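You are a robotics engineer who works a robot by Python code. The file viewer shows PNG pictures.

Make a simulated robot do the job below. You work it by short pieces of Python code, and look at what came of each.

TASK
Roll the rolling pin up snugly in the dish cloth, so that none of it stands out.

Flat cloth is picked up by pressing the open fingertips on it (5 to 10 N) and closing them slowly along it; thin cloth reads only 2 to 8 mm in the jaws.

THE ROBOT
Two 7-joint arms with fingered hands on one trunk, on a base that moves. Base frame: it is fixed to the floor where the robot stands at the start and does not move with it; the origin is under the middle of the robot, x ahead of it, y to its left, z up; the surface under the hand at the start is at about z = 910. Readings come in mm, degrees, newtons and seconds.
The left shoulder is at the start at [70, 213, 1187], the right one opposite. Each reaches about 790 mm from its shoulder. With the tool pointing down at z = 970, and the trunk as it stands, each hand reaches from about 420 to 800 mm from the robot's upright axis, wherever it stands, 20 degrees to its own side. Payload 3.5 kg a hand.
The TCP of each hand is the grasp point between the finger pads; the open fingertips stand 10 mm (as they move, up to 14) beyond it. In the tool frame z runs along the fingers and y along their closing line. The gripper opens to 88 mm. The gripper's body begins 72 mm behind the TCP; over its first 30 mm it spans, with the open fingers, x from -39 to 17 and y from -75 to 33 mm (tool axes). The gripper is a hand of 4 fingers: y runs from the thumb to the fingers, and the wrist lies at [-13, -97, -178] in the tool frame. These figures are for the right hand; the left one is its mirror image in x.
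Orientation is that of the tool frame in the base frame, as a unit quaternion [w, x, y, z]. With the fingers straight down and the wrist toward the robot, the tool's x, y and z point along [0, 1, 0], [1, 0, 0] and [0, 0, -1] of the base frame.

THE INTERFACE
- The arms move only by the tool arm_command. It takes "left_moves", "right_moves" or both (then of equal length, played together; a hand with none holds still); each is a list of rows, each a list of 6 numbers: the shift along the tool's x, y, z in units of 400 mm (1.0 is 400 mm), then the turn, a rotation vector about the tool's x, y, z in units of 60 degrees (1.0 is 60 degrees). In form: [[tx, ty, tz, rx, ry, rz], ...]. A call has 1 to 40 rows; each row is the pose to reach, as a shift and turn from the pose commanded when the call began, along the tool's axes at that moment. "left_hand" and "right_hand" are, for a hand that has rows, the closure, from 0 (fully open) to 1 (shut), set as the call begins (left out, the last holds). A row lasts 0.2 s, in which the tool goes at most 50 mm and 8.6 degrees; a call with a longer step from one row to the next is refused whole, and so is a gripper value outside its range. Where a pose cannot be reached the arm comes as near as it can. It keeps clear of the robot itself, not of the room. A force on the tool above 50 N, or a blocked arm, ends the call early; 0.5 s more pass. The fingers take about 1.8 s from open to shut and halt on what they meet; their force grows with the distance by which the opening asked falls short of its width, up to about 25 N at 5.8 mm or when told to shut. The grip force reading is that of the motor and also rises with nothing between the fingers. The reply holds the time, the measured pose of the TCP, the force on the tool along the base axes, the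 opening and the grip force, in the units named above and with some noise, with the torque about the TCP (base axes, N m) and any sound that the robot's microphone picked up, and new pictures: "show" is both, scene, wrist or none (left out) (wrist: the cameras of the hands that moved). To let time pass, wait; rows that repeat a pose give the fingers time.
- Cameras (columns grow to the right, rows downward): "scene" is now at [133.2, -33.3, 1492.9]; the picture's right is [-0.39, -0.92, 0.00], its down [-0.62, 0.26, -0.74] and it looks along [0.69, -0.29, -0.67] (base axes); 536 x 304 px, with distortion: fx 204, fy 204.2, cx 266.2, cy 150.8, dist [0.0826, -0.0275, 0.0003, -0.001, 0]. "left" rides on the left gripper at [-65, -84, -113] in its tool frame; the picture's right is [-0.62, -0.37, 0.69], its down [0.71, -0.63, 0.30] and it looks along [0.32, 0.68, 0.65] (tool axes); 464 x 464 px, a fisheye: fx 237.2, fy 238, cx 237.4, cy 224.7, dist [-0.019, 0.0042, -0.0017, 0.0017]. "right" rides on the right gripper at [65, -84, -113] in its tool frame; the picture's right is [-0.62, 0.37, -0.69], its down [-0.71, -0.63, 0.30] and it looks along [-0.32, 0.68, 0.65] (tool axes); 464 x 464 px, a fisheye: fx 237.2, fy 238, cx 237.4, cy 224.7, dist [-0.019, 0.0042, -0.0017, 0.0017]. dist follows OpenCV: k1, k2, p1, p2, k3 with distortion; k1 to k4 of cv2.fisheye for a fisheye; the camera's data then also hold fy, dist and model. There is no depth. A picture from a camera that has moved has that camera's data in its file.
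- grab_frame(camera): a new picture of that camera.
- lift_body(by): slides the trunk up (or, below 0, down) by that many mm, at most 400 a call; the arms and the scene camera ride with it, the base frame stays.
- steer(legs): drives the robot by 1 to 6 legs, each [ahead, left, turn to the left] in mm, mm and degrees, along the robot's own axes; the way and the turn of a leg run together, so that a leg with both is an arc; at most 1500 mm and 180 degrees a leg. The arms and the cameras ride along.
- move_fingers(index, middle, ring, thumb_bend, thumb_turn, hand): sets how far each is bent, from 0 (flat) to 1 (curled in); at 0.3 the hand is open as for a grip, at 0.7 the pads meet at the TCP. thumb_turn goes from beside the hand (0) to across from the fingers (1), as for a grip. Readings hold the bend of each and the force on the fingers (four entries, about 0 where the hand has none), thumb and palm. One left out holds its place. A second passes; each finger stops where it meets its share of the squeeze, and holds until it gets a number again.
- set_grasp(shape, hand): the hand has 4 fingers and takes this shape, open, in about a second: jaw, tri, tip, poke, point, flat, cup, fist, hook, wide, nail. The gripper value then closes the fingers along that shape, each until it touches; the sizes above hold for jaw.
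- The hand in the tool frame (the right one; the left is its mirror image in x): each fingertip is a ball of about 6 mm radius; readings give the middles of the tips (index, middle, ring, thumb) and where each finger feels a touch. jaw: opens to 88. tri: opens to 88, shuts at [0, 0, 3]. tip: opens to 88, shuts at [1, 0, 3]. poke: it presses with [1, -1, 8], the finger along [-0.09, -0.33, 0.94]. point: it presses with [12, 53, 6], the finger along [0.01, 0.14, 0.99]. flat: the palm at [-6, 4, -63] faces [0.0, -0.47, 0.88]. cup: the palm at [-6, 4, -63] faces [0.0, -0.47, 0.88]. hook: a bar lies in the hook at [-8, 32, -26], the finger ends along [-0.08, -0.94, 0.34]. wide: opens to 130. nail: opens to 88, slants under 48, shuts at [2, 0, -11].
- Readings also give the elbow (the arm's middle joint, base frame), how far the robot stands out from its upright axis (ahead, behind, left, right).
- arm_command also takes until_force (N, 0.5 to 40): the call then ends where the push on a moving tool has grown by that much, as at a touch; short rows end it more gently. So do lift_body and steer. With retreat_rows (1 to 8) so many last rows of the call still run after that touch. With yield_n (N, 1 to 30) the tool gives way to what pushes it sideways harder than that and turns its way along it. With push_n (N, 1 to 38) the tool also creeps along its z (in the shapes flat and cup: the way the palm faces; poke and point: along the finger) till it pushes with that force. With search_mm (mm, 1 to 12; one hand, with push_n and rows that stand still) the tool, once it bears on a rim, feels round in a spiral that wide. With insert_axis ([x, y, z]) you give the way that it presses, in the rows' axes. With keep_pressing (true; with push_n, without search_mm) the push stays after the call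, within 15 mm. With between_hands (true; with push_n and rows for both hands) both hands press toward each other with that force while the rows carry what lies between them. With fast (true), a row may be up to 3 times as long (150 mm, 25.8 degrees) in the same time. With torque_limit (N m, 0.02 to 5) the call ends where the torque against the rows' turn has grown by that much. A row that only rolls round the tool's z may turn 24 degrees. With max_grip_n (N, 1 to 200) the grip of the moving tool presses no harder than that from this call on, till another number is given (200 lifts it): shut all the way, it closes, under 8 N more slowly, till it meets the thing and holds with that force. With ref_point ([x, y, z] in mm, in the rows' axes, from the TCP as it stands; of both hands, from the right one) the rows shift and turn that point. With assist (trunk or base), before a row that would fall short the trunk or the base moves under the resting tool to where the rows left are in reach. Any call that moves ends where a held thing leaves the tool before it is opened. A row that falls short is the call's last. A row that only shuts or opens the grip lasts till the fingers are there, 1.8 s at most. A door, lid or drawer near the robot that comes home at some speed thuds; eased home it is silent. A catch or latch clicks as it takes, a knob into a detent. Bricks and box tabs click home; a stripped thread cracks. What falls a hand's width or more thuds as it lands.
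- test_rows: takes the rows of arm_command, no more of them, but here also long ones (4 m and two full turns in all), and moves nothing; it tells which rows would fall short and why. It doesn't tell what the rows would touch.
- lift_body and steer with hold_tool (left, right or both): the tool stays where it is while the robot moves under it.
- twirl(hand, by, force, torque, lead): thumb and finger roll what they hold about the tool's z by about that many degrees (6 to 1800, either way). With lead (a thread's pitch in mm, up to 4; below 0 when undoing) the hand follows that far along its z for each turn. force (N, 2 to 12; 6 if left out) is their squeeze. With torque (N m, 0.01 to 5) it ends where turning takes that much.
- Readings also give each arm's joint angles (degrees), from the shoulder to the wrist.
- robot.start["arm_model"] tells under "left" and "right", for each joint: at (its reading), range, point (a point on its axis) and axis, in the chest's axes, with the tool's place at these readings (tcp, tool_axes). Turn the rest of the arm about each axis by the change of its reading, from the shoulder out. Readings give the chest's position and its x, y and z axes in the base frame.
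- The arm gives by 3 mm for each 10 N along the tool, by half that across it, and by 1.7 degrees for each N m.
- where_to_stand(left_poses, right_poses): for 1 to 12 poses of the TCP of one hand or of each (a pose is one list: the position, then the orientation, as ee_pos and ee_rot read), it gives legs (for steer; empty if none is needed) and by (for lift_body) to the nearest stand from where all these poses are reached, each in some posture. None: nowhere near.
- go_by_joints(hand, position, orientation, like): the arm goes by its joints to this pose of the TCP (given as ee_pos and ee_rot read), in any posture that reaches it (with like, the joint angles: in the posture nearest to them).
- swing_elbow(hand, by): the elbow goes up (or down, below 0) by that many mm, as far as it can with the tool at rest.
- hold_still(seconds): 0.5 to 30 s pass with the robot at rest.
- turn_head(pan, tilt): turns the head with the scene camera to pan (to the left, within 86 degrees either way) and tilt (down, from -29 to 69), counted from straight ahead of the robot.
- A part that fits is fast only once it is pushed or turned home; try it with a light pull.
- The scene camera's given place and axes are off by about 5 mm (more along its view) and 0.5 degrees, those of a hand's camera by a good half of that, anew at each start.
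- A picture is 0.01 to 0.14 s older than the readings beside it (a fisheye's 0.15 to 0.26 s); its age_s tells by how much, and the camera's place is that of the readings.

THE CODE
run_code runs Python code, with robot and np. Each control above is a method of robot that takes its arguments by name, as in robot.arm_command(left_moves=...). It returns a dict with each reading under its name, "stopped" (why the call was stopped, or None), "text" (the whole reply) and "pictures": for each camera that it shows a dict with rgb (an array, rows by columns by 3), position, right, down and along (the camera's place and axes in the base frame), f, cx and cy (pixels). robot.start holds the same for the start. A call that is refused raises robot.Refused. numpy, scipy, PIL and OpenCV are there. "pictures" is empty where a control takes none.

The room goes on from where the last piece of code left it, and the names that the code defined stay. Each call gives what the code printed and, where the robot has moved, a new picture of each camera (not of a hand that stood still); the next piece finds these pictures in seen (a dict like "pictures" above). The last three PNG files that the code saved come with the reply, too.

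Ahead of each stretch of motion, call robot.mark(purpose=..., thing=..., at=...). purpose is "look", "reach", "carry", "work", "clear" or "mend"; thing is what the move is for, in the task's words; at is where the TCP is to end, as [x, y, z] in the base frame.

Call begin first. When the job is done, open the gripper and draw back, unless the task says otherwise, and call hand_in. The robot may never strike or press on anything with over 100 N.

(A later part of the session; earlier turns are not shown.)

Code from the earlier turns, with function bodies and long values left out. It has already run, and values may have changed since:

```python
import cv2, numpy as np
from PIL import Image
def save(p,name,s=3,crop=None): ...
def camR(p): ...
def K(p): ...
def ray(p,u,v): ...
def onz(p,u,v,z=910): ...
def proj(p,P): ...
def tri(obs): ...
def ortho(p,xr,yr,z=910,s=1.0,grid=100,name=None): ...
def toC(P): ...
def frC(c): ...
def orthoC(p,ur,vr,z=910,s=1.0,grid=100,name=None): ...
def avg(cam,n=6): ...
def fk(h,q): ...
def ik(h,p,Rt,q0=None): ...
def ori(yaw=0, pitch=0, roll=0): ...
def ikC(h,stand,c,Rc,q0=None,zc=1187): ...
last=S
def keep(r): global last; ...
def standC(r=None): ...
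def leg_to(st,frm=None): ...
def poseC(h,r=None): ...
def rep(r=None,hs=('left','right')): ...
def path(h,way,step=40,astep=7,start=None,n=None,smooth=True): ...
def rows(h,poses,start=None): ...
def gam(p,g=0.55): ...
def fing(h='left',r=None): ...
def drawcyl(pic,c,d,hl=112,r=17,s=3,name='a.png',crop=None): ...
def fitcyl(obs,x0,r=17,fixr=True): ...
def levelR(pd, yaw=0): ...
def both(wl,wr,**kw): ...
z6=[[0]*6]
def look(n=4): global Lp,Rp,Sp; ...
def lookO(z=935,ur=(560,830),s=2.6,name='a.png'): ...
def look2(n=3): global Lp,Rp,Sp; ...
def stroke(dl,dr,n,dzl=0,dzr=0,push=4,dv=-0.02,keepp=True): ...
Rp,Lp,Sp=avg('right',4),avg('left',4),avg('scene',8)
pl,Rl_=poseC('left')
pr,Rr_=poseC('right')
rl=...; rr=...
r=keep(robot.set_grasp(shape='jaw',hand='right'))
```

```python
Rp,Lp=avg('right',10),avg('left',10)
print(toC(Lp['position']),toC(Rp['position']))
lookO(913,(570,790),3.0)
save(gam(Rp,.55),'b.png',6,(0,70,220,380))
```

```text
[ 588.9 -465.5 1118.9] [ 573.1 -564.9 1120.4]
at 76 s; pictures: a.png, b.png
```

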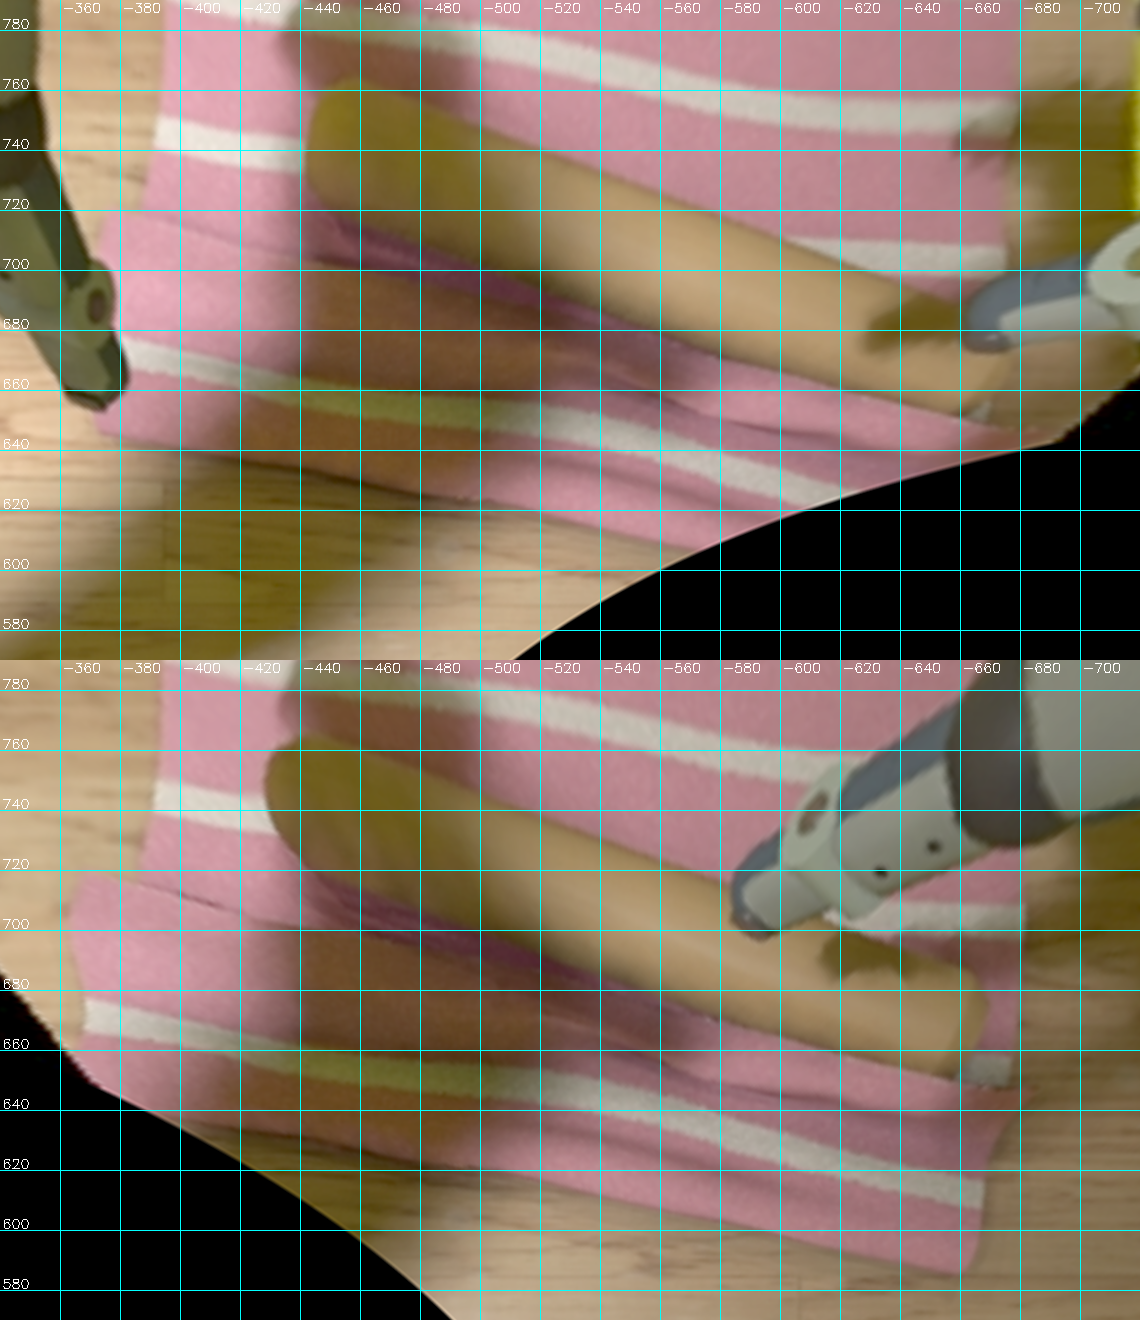

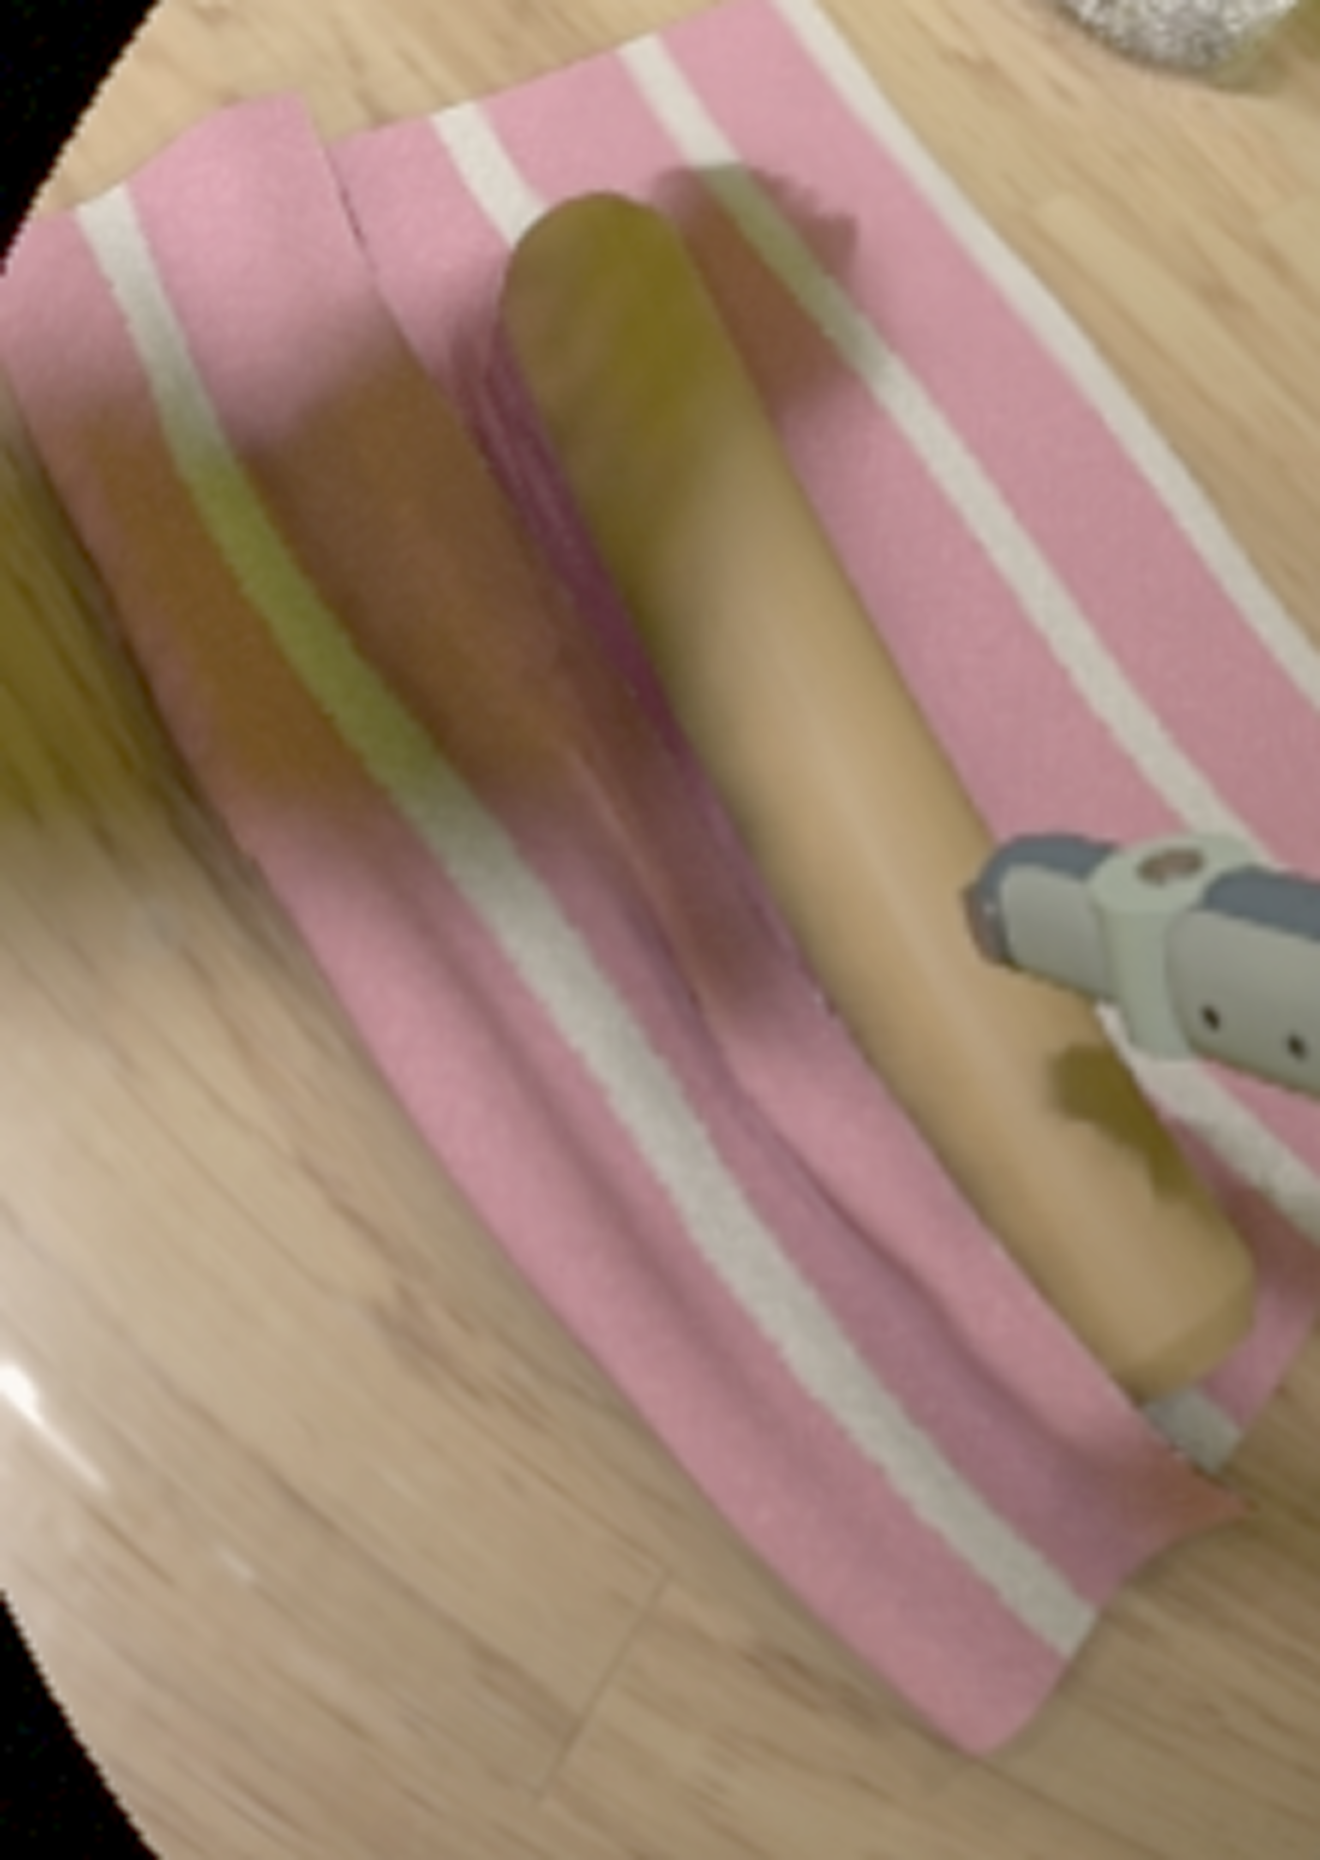

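```python
def gray(p):
    q=dict(p); q['rgb']=np.log(p['rgb'].astype(np.float32).mean(2)+4); return q
def avgf(cam,n=12):
    ps=[robot.grab_frame(camera=cam)['pictures'][cam] for i in range(n)]
    p=dict(ps[-1]); p['rgb']=np.mean([q['rgb'] for q in ps],0).astype(np.float32); return p
def sweep(A,B,ur,vr,zs,dus=(0,),s=1.0,sig=5):
    A,B=gray(A),gray(B); vol=[]
    hp=lambda im: cv2.GaussianBlur(im,(0,0),0.7*s)-cv2.GaussianBlur(im,(0,0),2.5*s)
    G=lambda im: cv2.GaussianBlur(im,(0,0),sig*s)
    for z in zs:
        a=np.tanh(hp(orthoC(A,ur,vr,z,s,0))/0.012); best=None
        for du in dus:
            b=np.tanh(hp(orthoC(B,(ur[0]+du,ur[1]+du),vr,z,s,0))/0.012)
            c=G(a*b)/np.sqrt(G(a*a)*G(b*b)+1e-9); best=c if best is None else np.maximum(best,c)
        vol.append(best)
    return np.array(vol)
Lf,Rf=avgf('left',20),avgf('right',20)
zs=np.arange(902,952,1.5); ur=(580,800); vr=(-700,-350)
vol=sweep(Lf,Rf,ur,vr,zs,dus=(-3,-2,-1,0,1),sig=4)
H=zs[vol.argmax(0)]; C=vol.max(0)
hm=cv2.applyColorMap(np.clip((H-905)*6,0,255).astype(np.uint8),cv2.COLORMAP_JET)[...,::-1].copy(); hm[C<0.45]=0
hm=cv2.resize(hm,None,fx=3,fy=3,interpolation=cv2.INTER_NEAREST)
for u in range(580,800,20): cv2.putText(hm,str(u),(2,(800-u)*3),0,0.45,(255,255,255),1)
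for v in range(-700,-350,20): cv2.putText(hm,str(v),((-350-v)*3,12),0,0.4,(255,255,255),1)
Image.fromarray(hm).save('a.png')
for v in (-380,-395,-410,-430,-570,-600,-630,-650):
    print(v,[(u,int(H[800-u,-350-v]) if C[800-u,-350-v]>.45 else None) for u in range(620,750,8)])
```

```text
-380 [(620, None), (628, None), (636, None), (644, 914), (652, 908), (660, 935), (668, 933), (676, 932), (684, None), (692, None), (700, None), (708, None), (716, 911), (724, 915), (732, 914), (740, 912), (748, 921)]
-395 [(620, None), (628, None), (636, None), (644, 923), (652, 923), (660, 921), (668, 920), (676, 920), (684, 924), (692, 927), (700, 927), (708, 927), (716, 915), (724, 915), (732, 914), (740, 914), (748, 914)]
-410 [(620, None), (628, None), (636, 947), (644, 903), (652, 947), (660, 920), (668, 915), (676, 903), (684, 924), (692, 926), (700, 926), (708, 921), (716, 914), (724, 926), (732, 912), (740, 912), (748, 912)]
-430 [(620, 902), (628, 902), (636, 921), (644, 902), (652, 930), (660, 915), (668, 917), (676, 917), (684, 951), (692, 944), (700, 935), (708, 951), (716, 945), (724, 933), (732, 926), (740, 929), (748, 950)]
-570 [(620, 914), (628, 908), (636, 906), (644, 903), (652, 918), (660, 906), (668, 939), (676, 945), (684, 936), (692, 924), (700, 939), (708, 932), (716, 917), (724, 908), (732, 905), (740, 935), (748, 905)]
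-600 [(620, 927), (628, 924), (636, 951), (644, 924), (652, 921), (660, 921), (668, 909), (676, 932), (684, 920), (692, 908), (700, 902), (708, 947), (716, None), (724, 950), (732, 948), (740, 932), (748, 917)]
-630 [(620, None), (628, 950), (636, 945), (644, 923), (652, 920), (660, 930), (668, 902), (676, 902), (684, 902), (692, 935), (700, 914), (708, 903), (716, None), (724, None), (732, None), (740, 948), (748, 951)]
-650 [(620, None), (628, 936), (636, 902), (644, 902), (652, 903), (660, 902), (668, 909), (676, 903), (684, 929), (692, 929), (700, 921), (708, 906), (716, 920), (724, 918), (732, None), (740, None), (748, 915)]
at 76 s; pictures: a.png
```

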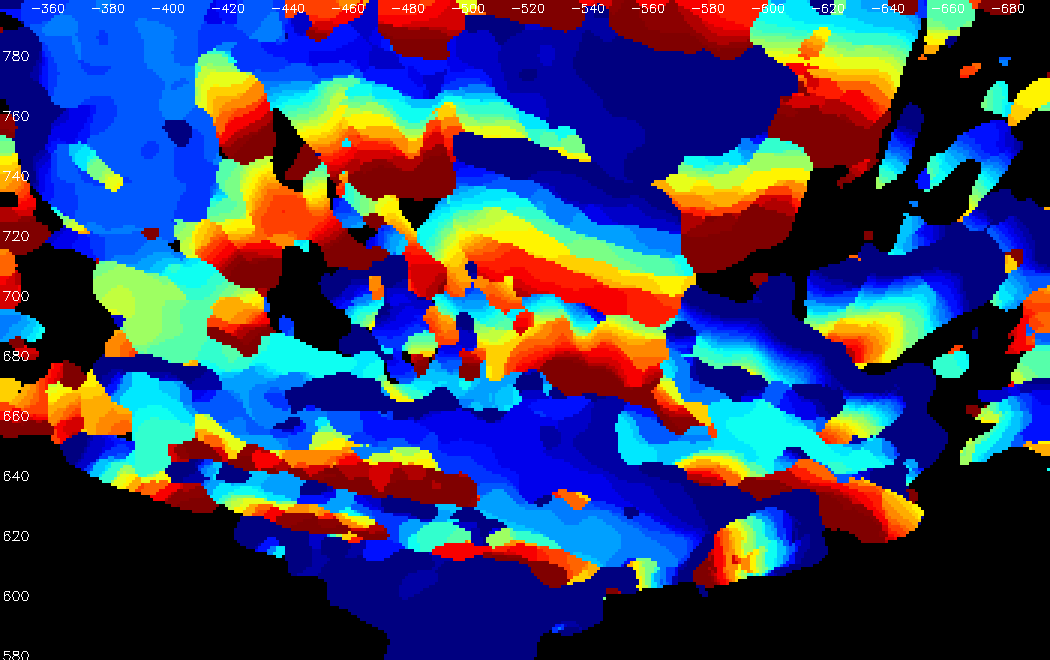

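```python
QL,QR=ori(-12,0,-3),ori(-14,0,3)
rl,rr=both([((698,-404,955),QL)],[((638.5,-661,960),QR)],step=12,astep=4)
print(len(rl),robot.test_rows(left_moves=rl,right_moves=rr)['text'])
robot.mark(purpose='mend',thing='dish cloth',at=frC((698,-404,924)).tolist())
r=keep(robot.arm_command(left_moves=rl,right_moves=rr,left_hand=0.54,right_hand=0.58)); rep(); fing(); fing('right')
Rp,Lp=avg('right',6),avg('left',6)
def tipsC(h):
    p,Rm=poseC(h); return np.array([p+Rm@np.array(t) for t in last[h+'_fingertips']])
def orthoTips(pic,h,ur,vr,z,s=5,g=.55):
    im=orthoC(gam(pic,g),ur,vr,z=z,s=s,grid=20)
    for t in tipsC(h): cv2.circle(im,(int((vr[1]-t[1])*s),int((ur[1]-t[0])*s)),int(6*s),(0,255,0),1)
    return im
a=orthoTips(Lp,'left',(630,780),(-480,-350),920); b=orthoTips(Rp,'right',(570,720),(-710,-580),926)
Image.fromarray(np.hstack([a,b])).save('a.png'); print(tipsC('left'),tipsC('right'))
save(gam(Lp,.55),'b.png',4,(150,130,400,380)); save(gam(Rp,.55),'c.png',4,(80,130,330,380))
```

```text
7 every row is in reach
left fingertips at the last pose, as now bent (base frame): [[544.0, -658.0, 953.0], [553.0, -648.0, 952.0], [561.0, -636.0, 954.0], [465.0, -601.0, 955.0]]
right fingertips at the last pose, as now bent (base frame): [[401.0, -870.0, 957.0], [396.0, -883.0, 954.0], [390.0, -898.0, 960.0], [327.0, -815.0, 955.0]]
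t 78.1 stopped None stand [  71.  -487.9   -0.4] chest z 1185.6
left pos [ 696.8 -405.7  957.2] ypr [-11.5  -0.5  -2.9] F [-0.4 -0.3  0.2] T [0.0, 0.02, 0.0] open 40.1 grip 0.1 ff [0.0, 0.0, 0.0, 0.1, 0.0, 0.0] elbow [ 416.3 -222.9 1300.3]
right pos [ 636.8 -663.1  958.7] ypr [-14.1  -0.2   2.8] F [-1.  -0.3 -0.2] T [-0.01, -0.01, 0.0] open 36.6 grip 0.2 ff [0.0, 0.0, 0.0, 0.0, 0.0, 0.1] elbow [ 378.  -754.6 1360.4]
['left_ft_torque: [0.01, 0.02, 0.0]', 'left_opening: 40.1', 'left_grasp_force: 0.1', 'left_bend: [0.52, 0.52, 0.51, 0.53, 1.0]', 'left_finger forces: [0.0, 0.0, 0.0, 0.1, 0.0, 0.0]', 'left_fingertips: [[-4.8, 25.4, 2.8], [9.3, 25.7, 2.8], [23.5, 27.5, 1.0], [-0.2, -26.6, 2.8]]']
['right_ft_torque: [-0.01, -0.01, 0.0]', 'right_opening: 36.6', 'right_grasp_force: 0.2', 'right_bend: [0.53, 0.53, 0.53, 0.54, 1.0]', 'right_finger forces: [0.0, 0.0, 0.0, 0.0, 0.0, 0.1]', 'right_fingertips: [[5.4, 24.5, 4.0], [-8.7, 23.6, 3.2], [-23.8, 24.8, -0.1], [-0.2, -26.2, 3.1]]']
[[ 720.7 -415.6  954.4]
 [ 723.8 -401.9  953.7]
 [ 728.4 -388.3  954.8]
 [ 670.6 -400.8  954.7]] [[ 662.  -663.7  954.9]
 [ 657.6 -677.1  955. ]
 [ 655.1 -692.2  957.5]
 [ 611.4 -656.8  955.7]]
at 78 s; pictures: scene, right, left, a.png, b.png, c.png
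```

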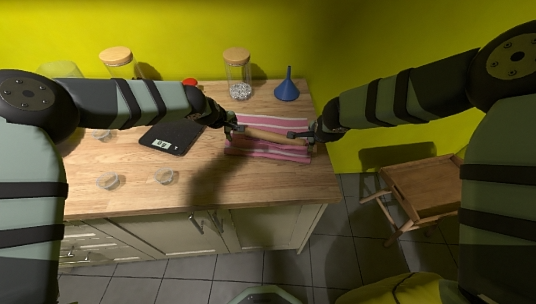

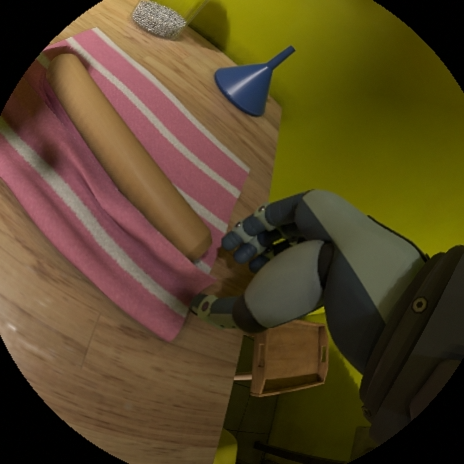

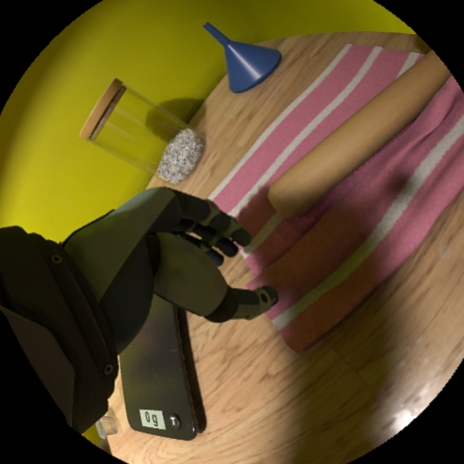

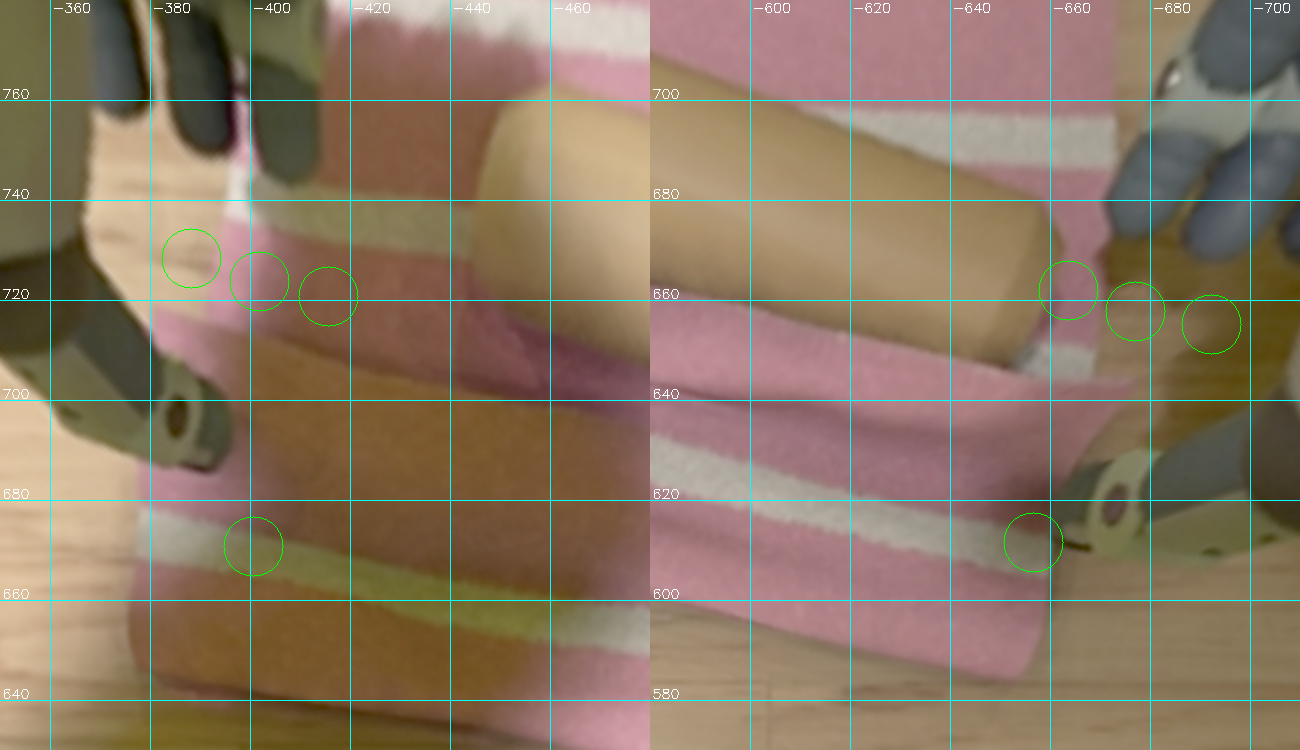

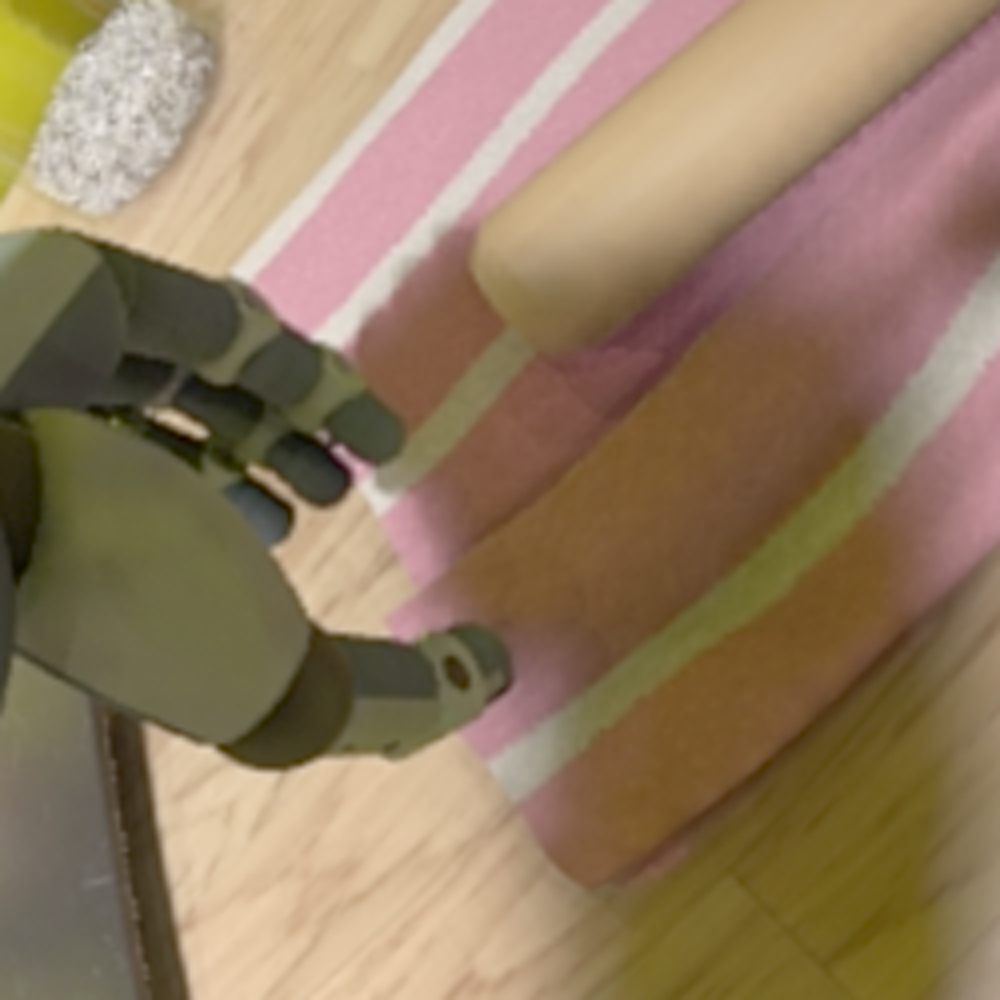

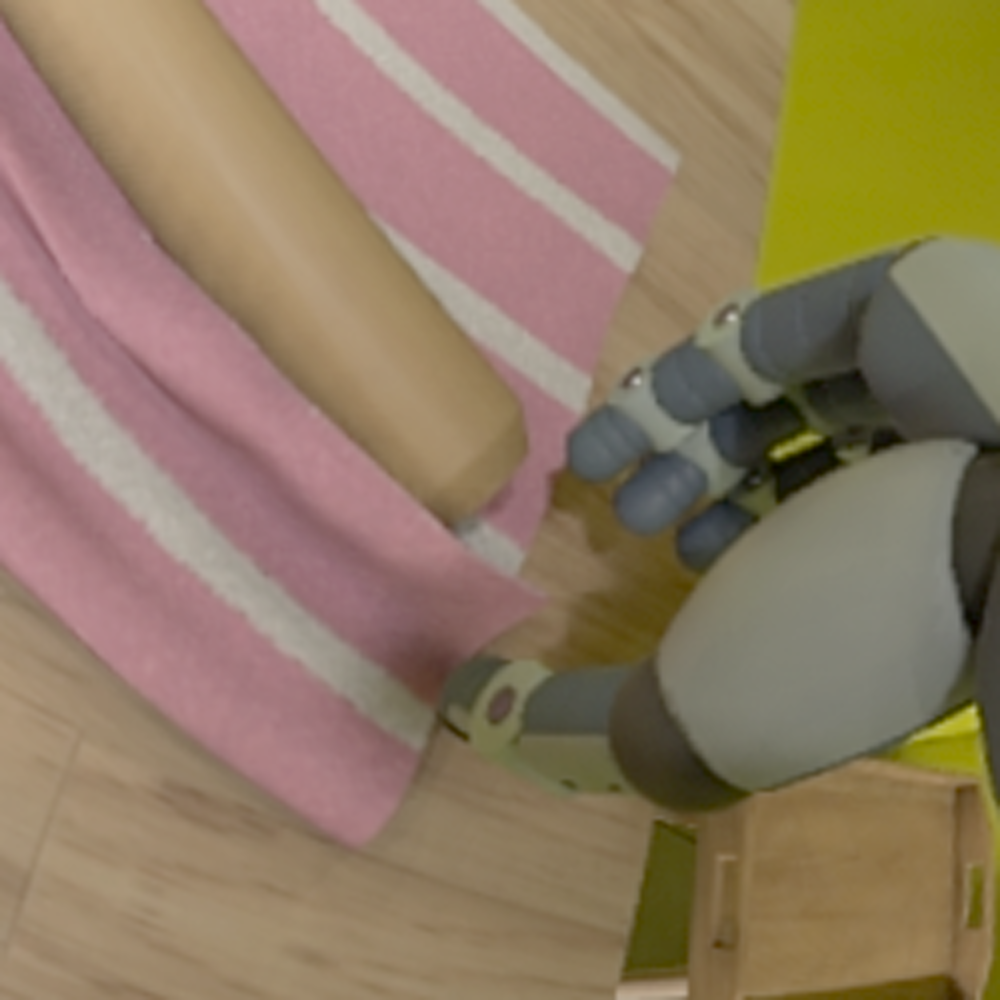

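```python
QR=ori(-20,0,3)
rl,rr=both([((696,-409,942),QL),((696,-409,923.5),QL)],[((637,-661.5,945),QR),((637,-661.5,925.5),QR)],step=8,astep=3)
r=keep(robot.arm_command(left_moves=rl,right_moves=rr,right_hand=0.71)); rep(); print(tipsC('left'),tipsC('right'))
Rp,Lp=avg('right',4),avg('left',4)
save(gam(Lp,.55),'b.png',4,(150,130,400,380)); save(gam(Rp,.55),'c.png',4,(80,130,330,380))
```

```text
t 79.9 stopped None stand [  71.  -487.9   -0.4] chest z 1185.6
left pos [ 696.7 -408.   922.6] ypr [-12.   -0.1  -3.2] F [ 0.5  0.8 -0.4] T [-0.03, -0.01, -0.01] open 40.6 grip 0.1 ff [0.0, 0.1, 0.1, 0.1, 0.1, 0.0] elbow [ 421.6 -225.4 1280.3]
right pos [ 637.2 -660.5  926.7] ypr [-19.9  -0.    3. ] F [ 0.6 -1.2  0.3] T [-0.01, 0.01, -0.01] open 25.9 grip 0.1 ff [0.1, 0.2, 0.0, 0.0, 0.0, 0.0] elbow [ 396.9 -738.  1336.1]
[[ 720.5 -418.1  920. ]
 [ 723.7 -404.4  919.3]
 [ 728.5 -390.8  920.2]
 [ 670.1 -402.9  920.8]] [[ 657.  -661.6  923.4]
 [ 652.2 -675.8  923.6]
 [ 647.1 -688.7  926.4]
 [ 617.7 -653.5  924. ]]
at 80 s; pictures: scene, right, left, b.png, c.png
```

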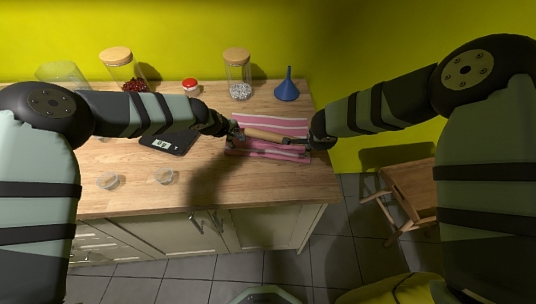

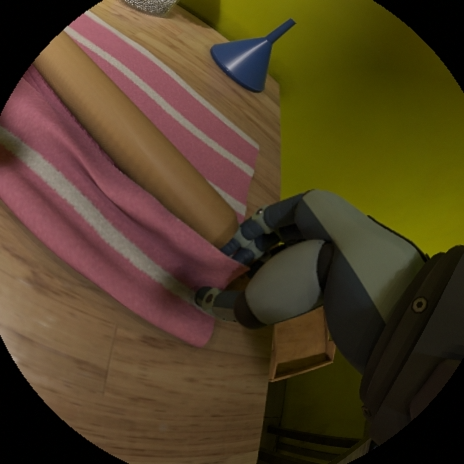

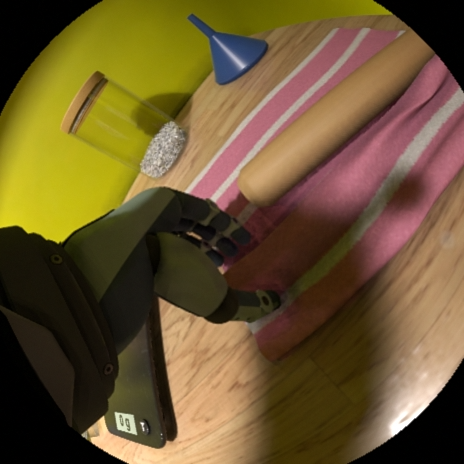

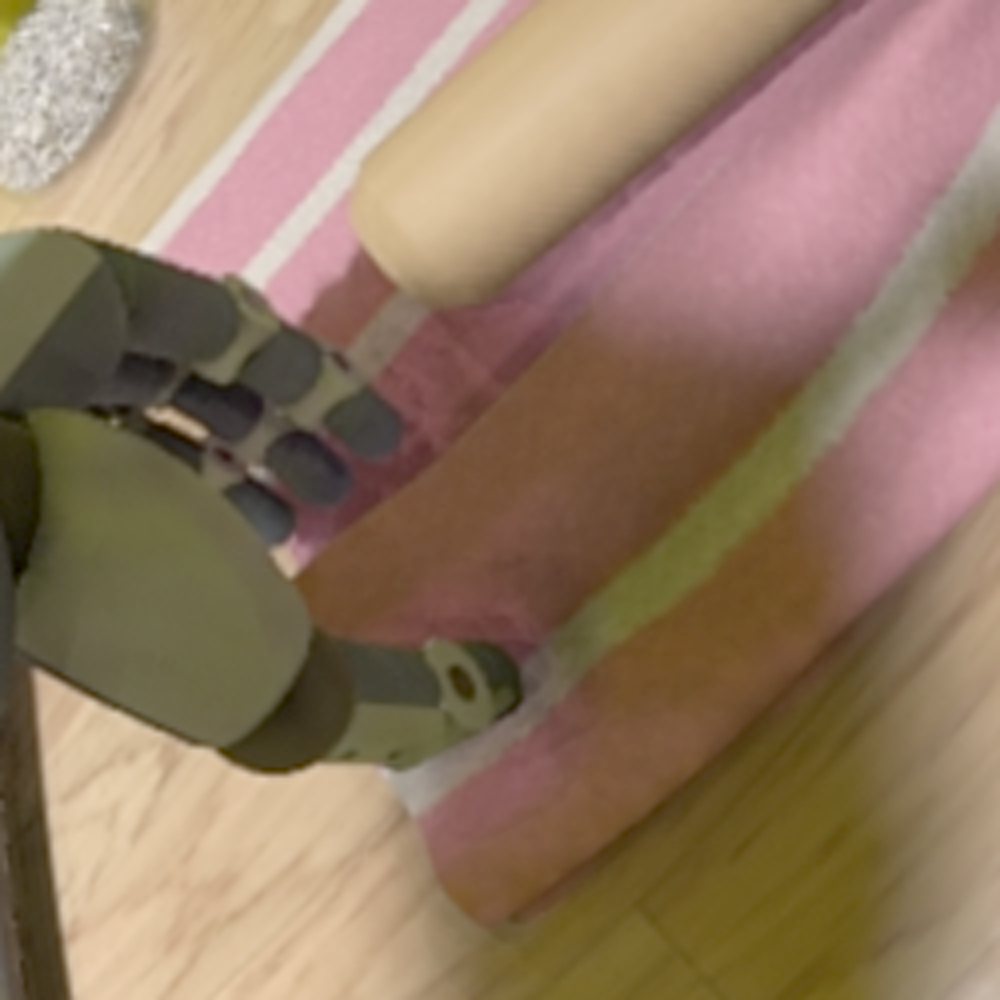

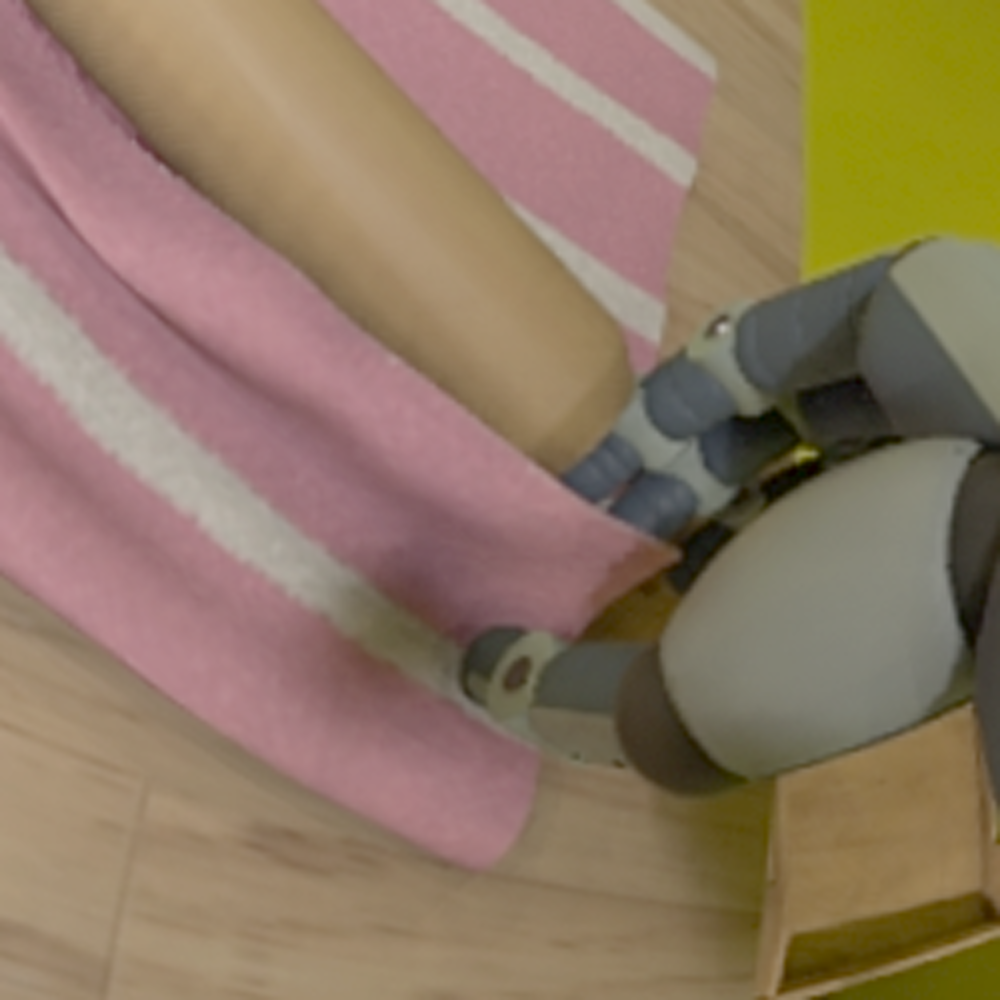

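```python
pl,Rl_=poseC('left'); pr,Rr_=poseC('right')
rl=rows('left',[(pl,Rl_)]*8); rr=rows('right',[(pr+[0,0,-2],Rr_)]*8)
r=keep(robot.arm_command(left_moves=rl,right_moves=rr,left_hand=1.0,right_hand=1.0,max_grip_n=12)); rep(); fing(); fing('right')
pl,Rl_=poseC('left'); pr,Rr_=poseC('right')
rl,rr=both([(pl+[-10,2,22],Rl_)],[(pr+[-8,2,20],Rr_)],step=8)
r=keep(robot.arm_command(left_moves=rl,right_moves=rr)); rep()
look()
```

```text
t 82.0 stopped None stand [  71.  -487.9   -0.4] chest z 1185.6
left pos [ 697.1 -408.3  923.1] ypr [-12.    0.   -3.3] F [ 0.5 -0.7  2.2] T [0.0, 0.04, -0.02] open 0.1 grip 8.0 ff [0.0, 0.0, 0.0, 0.1, 0.0, 0.0] elbow [ 423.7 -226.5 1280. ]
right pos [ 637.2 -659.1  925.8] ypr [-19.9  -0.    3. ] F [ 0.1 -0.2  0.2] T [0.03, -0.02, 0.01] open 0.0 grip 6.2 ff [0.0, 0.0, 0.1, 0.0, 0.0, 0.1] elbow [ 393.9 -733.5 1334.6]
['left_mean force: [0.09, 0.01, 0.2]', 'left_ft_torque: [0.02, 0.04, -0.02]', 'left_opening: 0.1', 'left_grasp_force: 8.0', 'left_bend: [0.7, 0.71, 0.72, 0.7, 1.0]', 'left_finger forces: [0.0, 0.0, 0.0, 0.1, 0.0, 0.0]', 'left_fingertips: [[-5.5, 1.8, 3.2], [8.6, 0.8, 3.4], [22.2, -1.9, 0.2], [0.5, -9.3, 3.9]]']
['right_mean force: [-0.07, -0.22, 0.25]', 'right_ft_torque: [0.02, -0.03, 0.01]', 'right_opening: 0.0', 'right_grasp_force: 6.2', 'right_bend: [0.67, 0.71, 0.72, 0.7, 1.0]', 'right_finger forces: [0.0, 0.0, 0.1, 0.0, 0.0, 0.1]', 'right_fingertips: [[5.1, 5.1, 4.1], [-9.3, 2.0, 4.7], [-23.2, -0.3, -0.3], [1.2, -4.7, 4.3]]']
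t 83.8 stopped None stand [  71.  -487.9   -0.4] chest z 1185.6
left pos [ 687.6 -405.9  943.5] ypr [-12.    0.   -3.3] F [-0.3 -1.3 -0.4] T [0.0, -0.01, 0.0] open 0.1 grip 11.9 ff [0.0, 0.0, 0.0, 0.0, 0.0, 0.0] elbow [ 414.6 -215.5 1296.6]
right pos [ 628.5 -658.1  942.8] ypr [-19.9  -0.    3. ] F [-1.2  0.3 -0.8] T [0.0, 0.0, 0.0] open 0.0 grip 8.2 ff [0.1, 0.0, 0.1, 0.1, 0.0, 0.0] elbow [ 386.4 -736.3 1352.7]
at 84 s; pictures: scene, right, left, a.png, b.png, c.png
```

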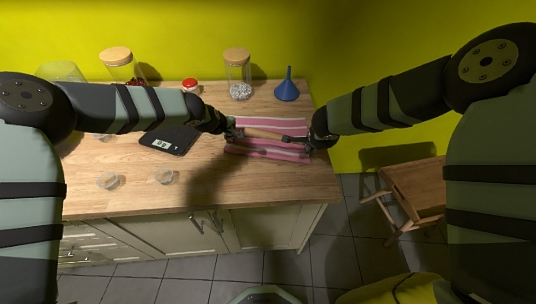

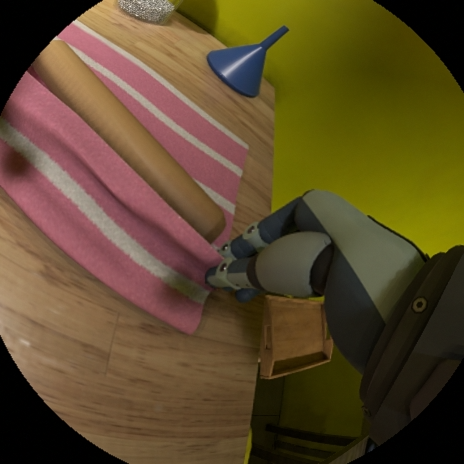

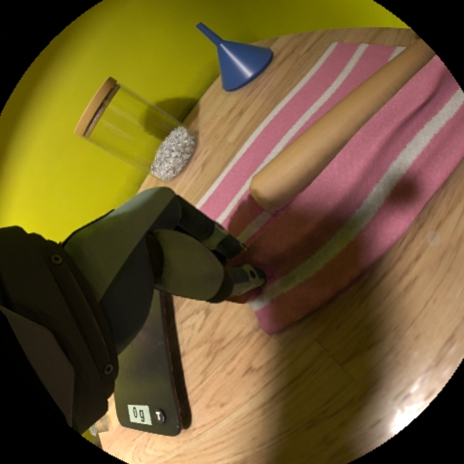

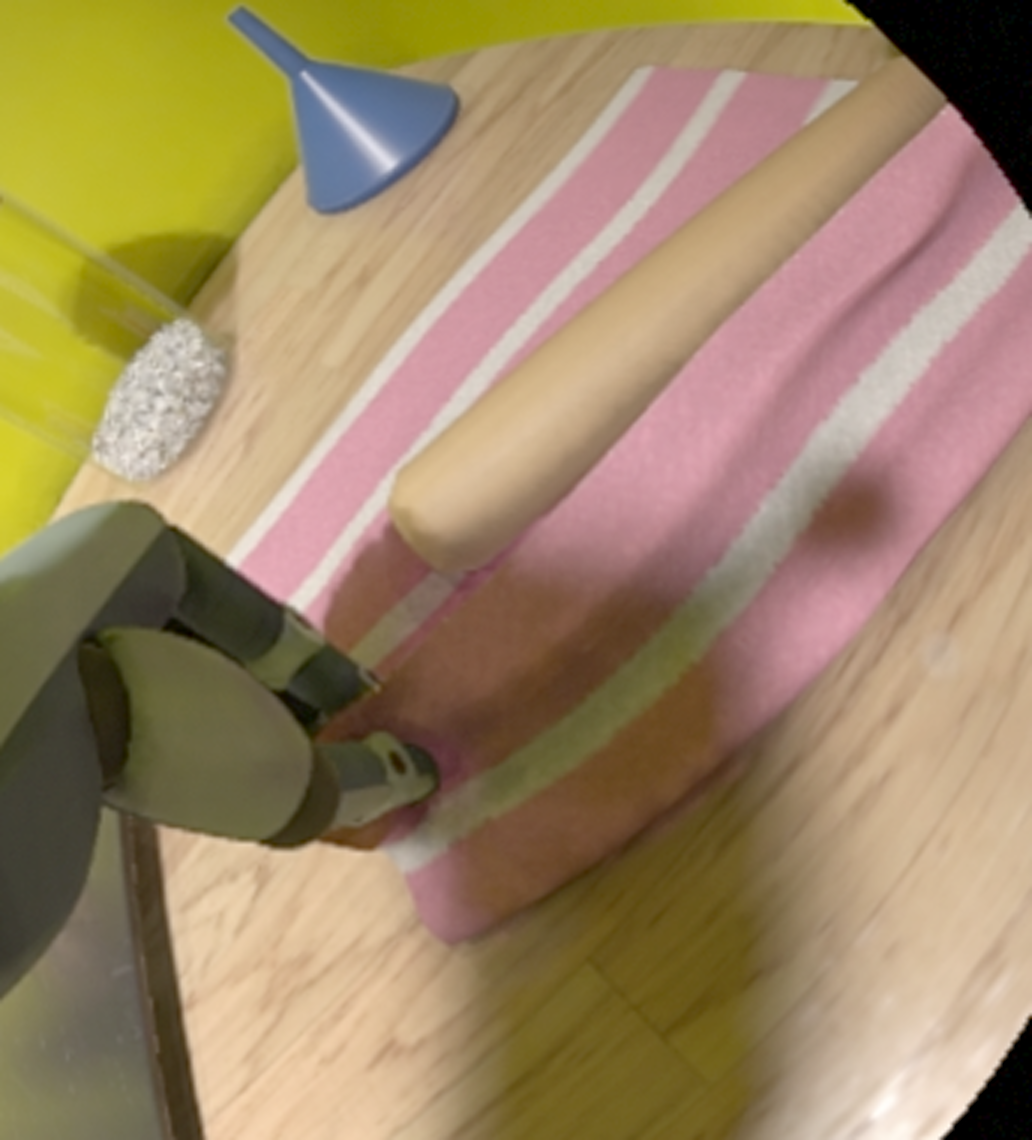

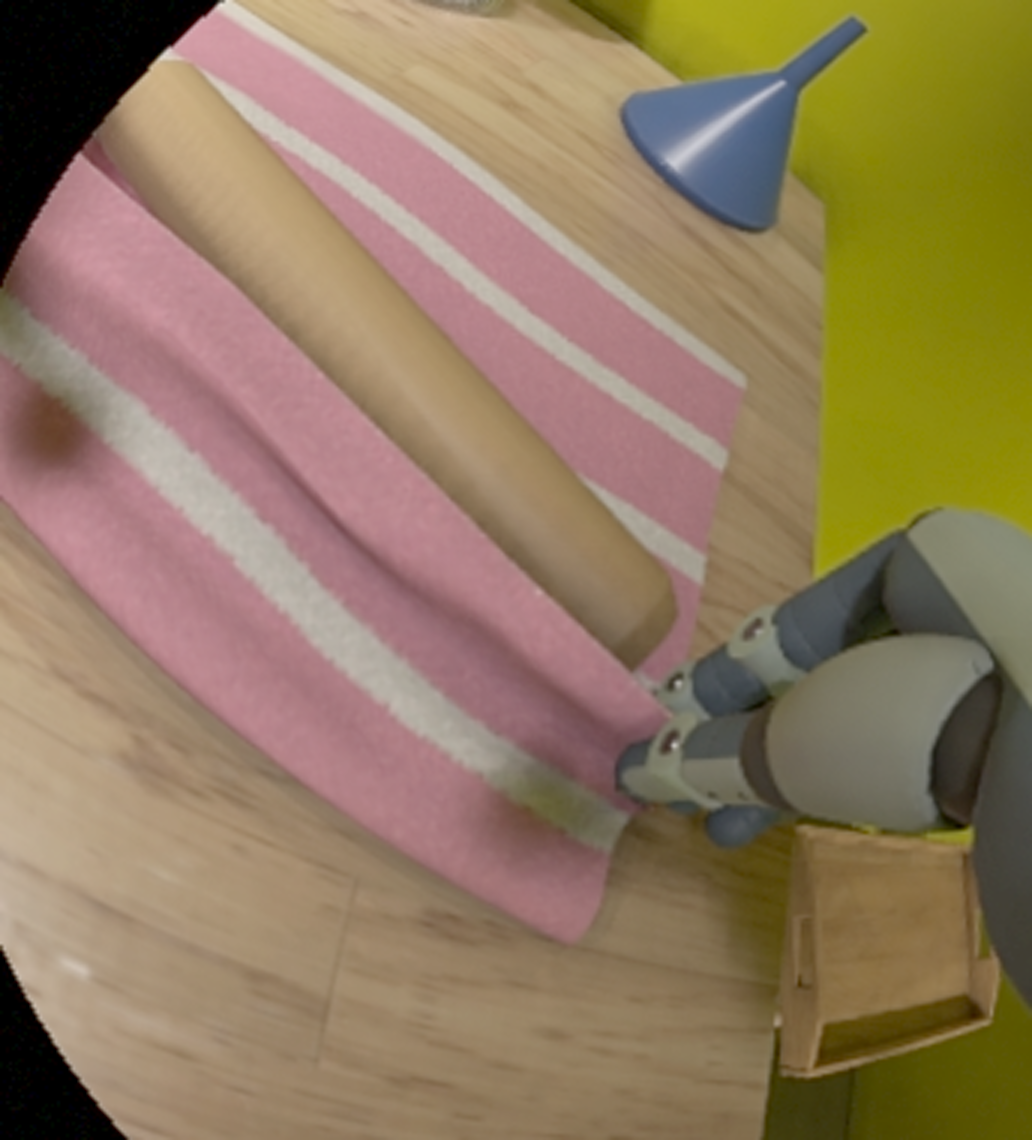

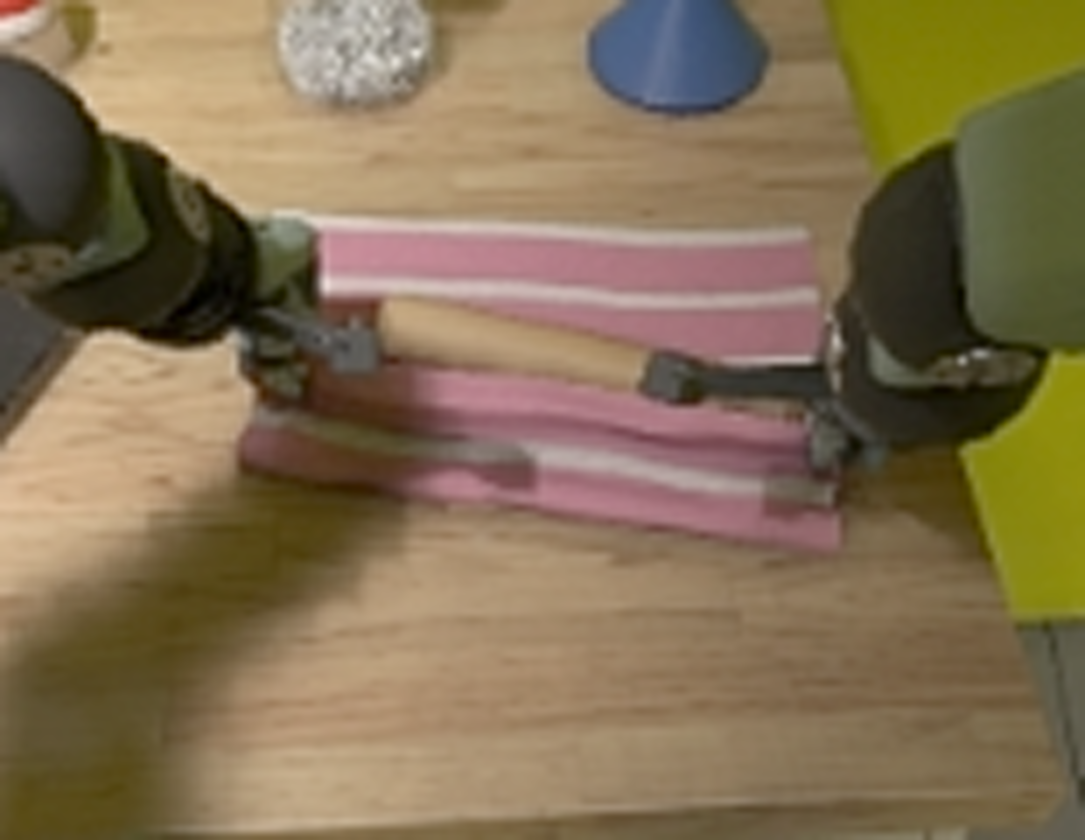

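```python
fing();fing('right')
Rp,Lp,Sp=avg('right',6),avg('left',8),avg('scene',6)
lookO(912,(570,870),2.2)
save(gam(Lp,.45),'b.png',7,(170,140,330,350))
orthoC(gam(Sp,.7),(560,900),(-720,-330),z=912,s=2.6,grid=20,name='c.png');
```

```text
['left_ft_torque: [0.0, -0.01, 0.0]', 'left_opening: 0.1', 'left_grasp_force: 11.9', 'left_bend: [0.7, 0.71, 0.72, 0.7, 1.0]', 'left_finger forces: [0.0, 0.0, 0.0, 0.0, 0.0, 0.0]', 'left_fingertips: [[-1.9, 2.7, 5.1], [8.6, 0.8, 3.4], [22.2, -1.9, 0.2], [0.7, -7.0, 2.9]]']
['right_ft_torque: [0.0, 0.0, 0.0]', 'right_opening: 0.0', 'right_grasp_force: 8.2', 'right_bend: [0.66, 0.72, 0.72, 0.2, 1.0]', 'right_finger forces: [0.1, 0.0, 0.1, 0.1, 0.0, 0.0]', 'right_fingertips: [[5.1, 5.1, 4.1], [-9.4, -0.7, 3.9], [-23.2, -0.3, -0.3], [0.4, -3.8, 4.5]]']
at 84 s; pictures: a.png, b.png, c.png
```

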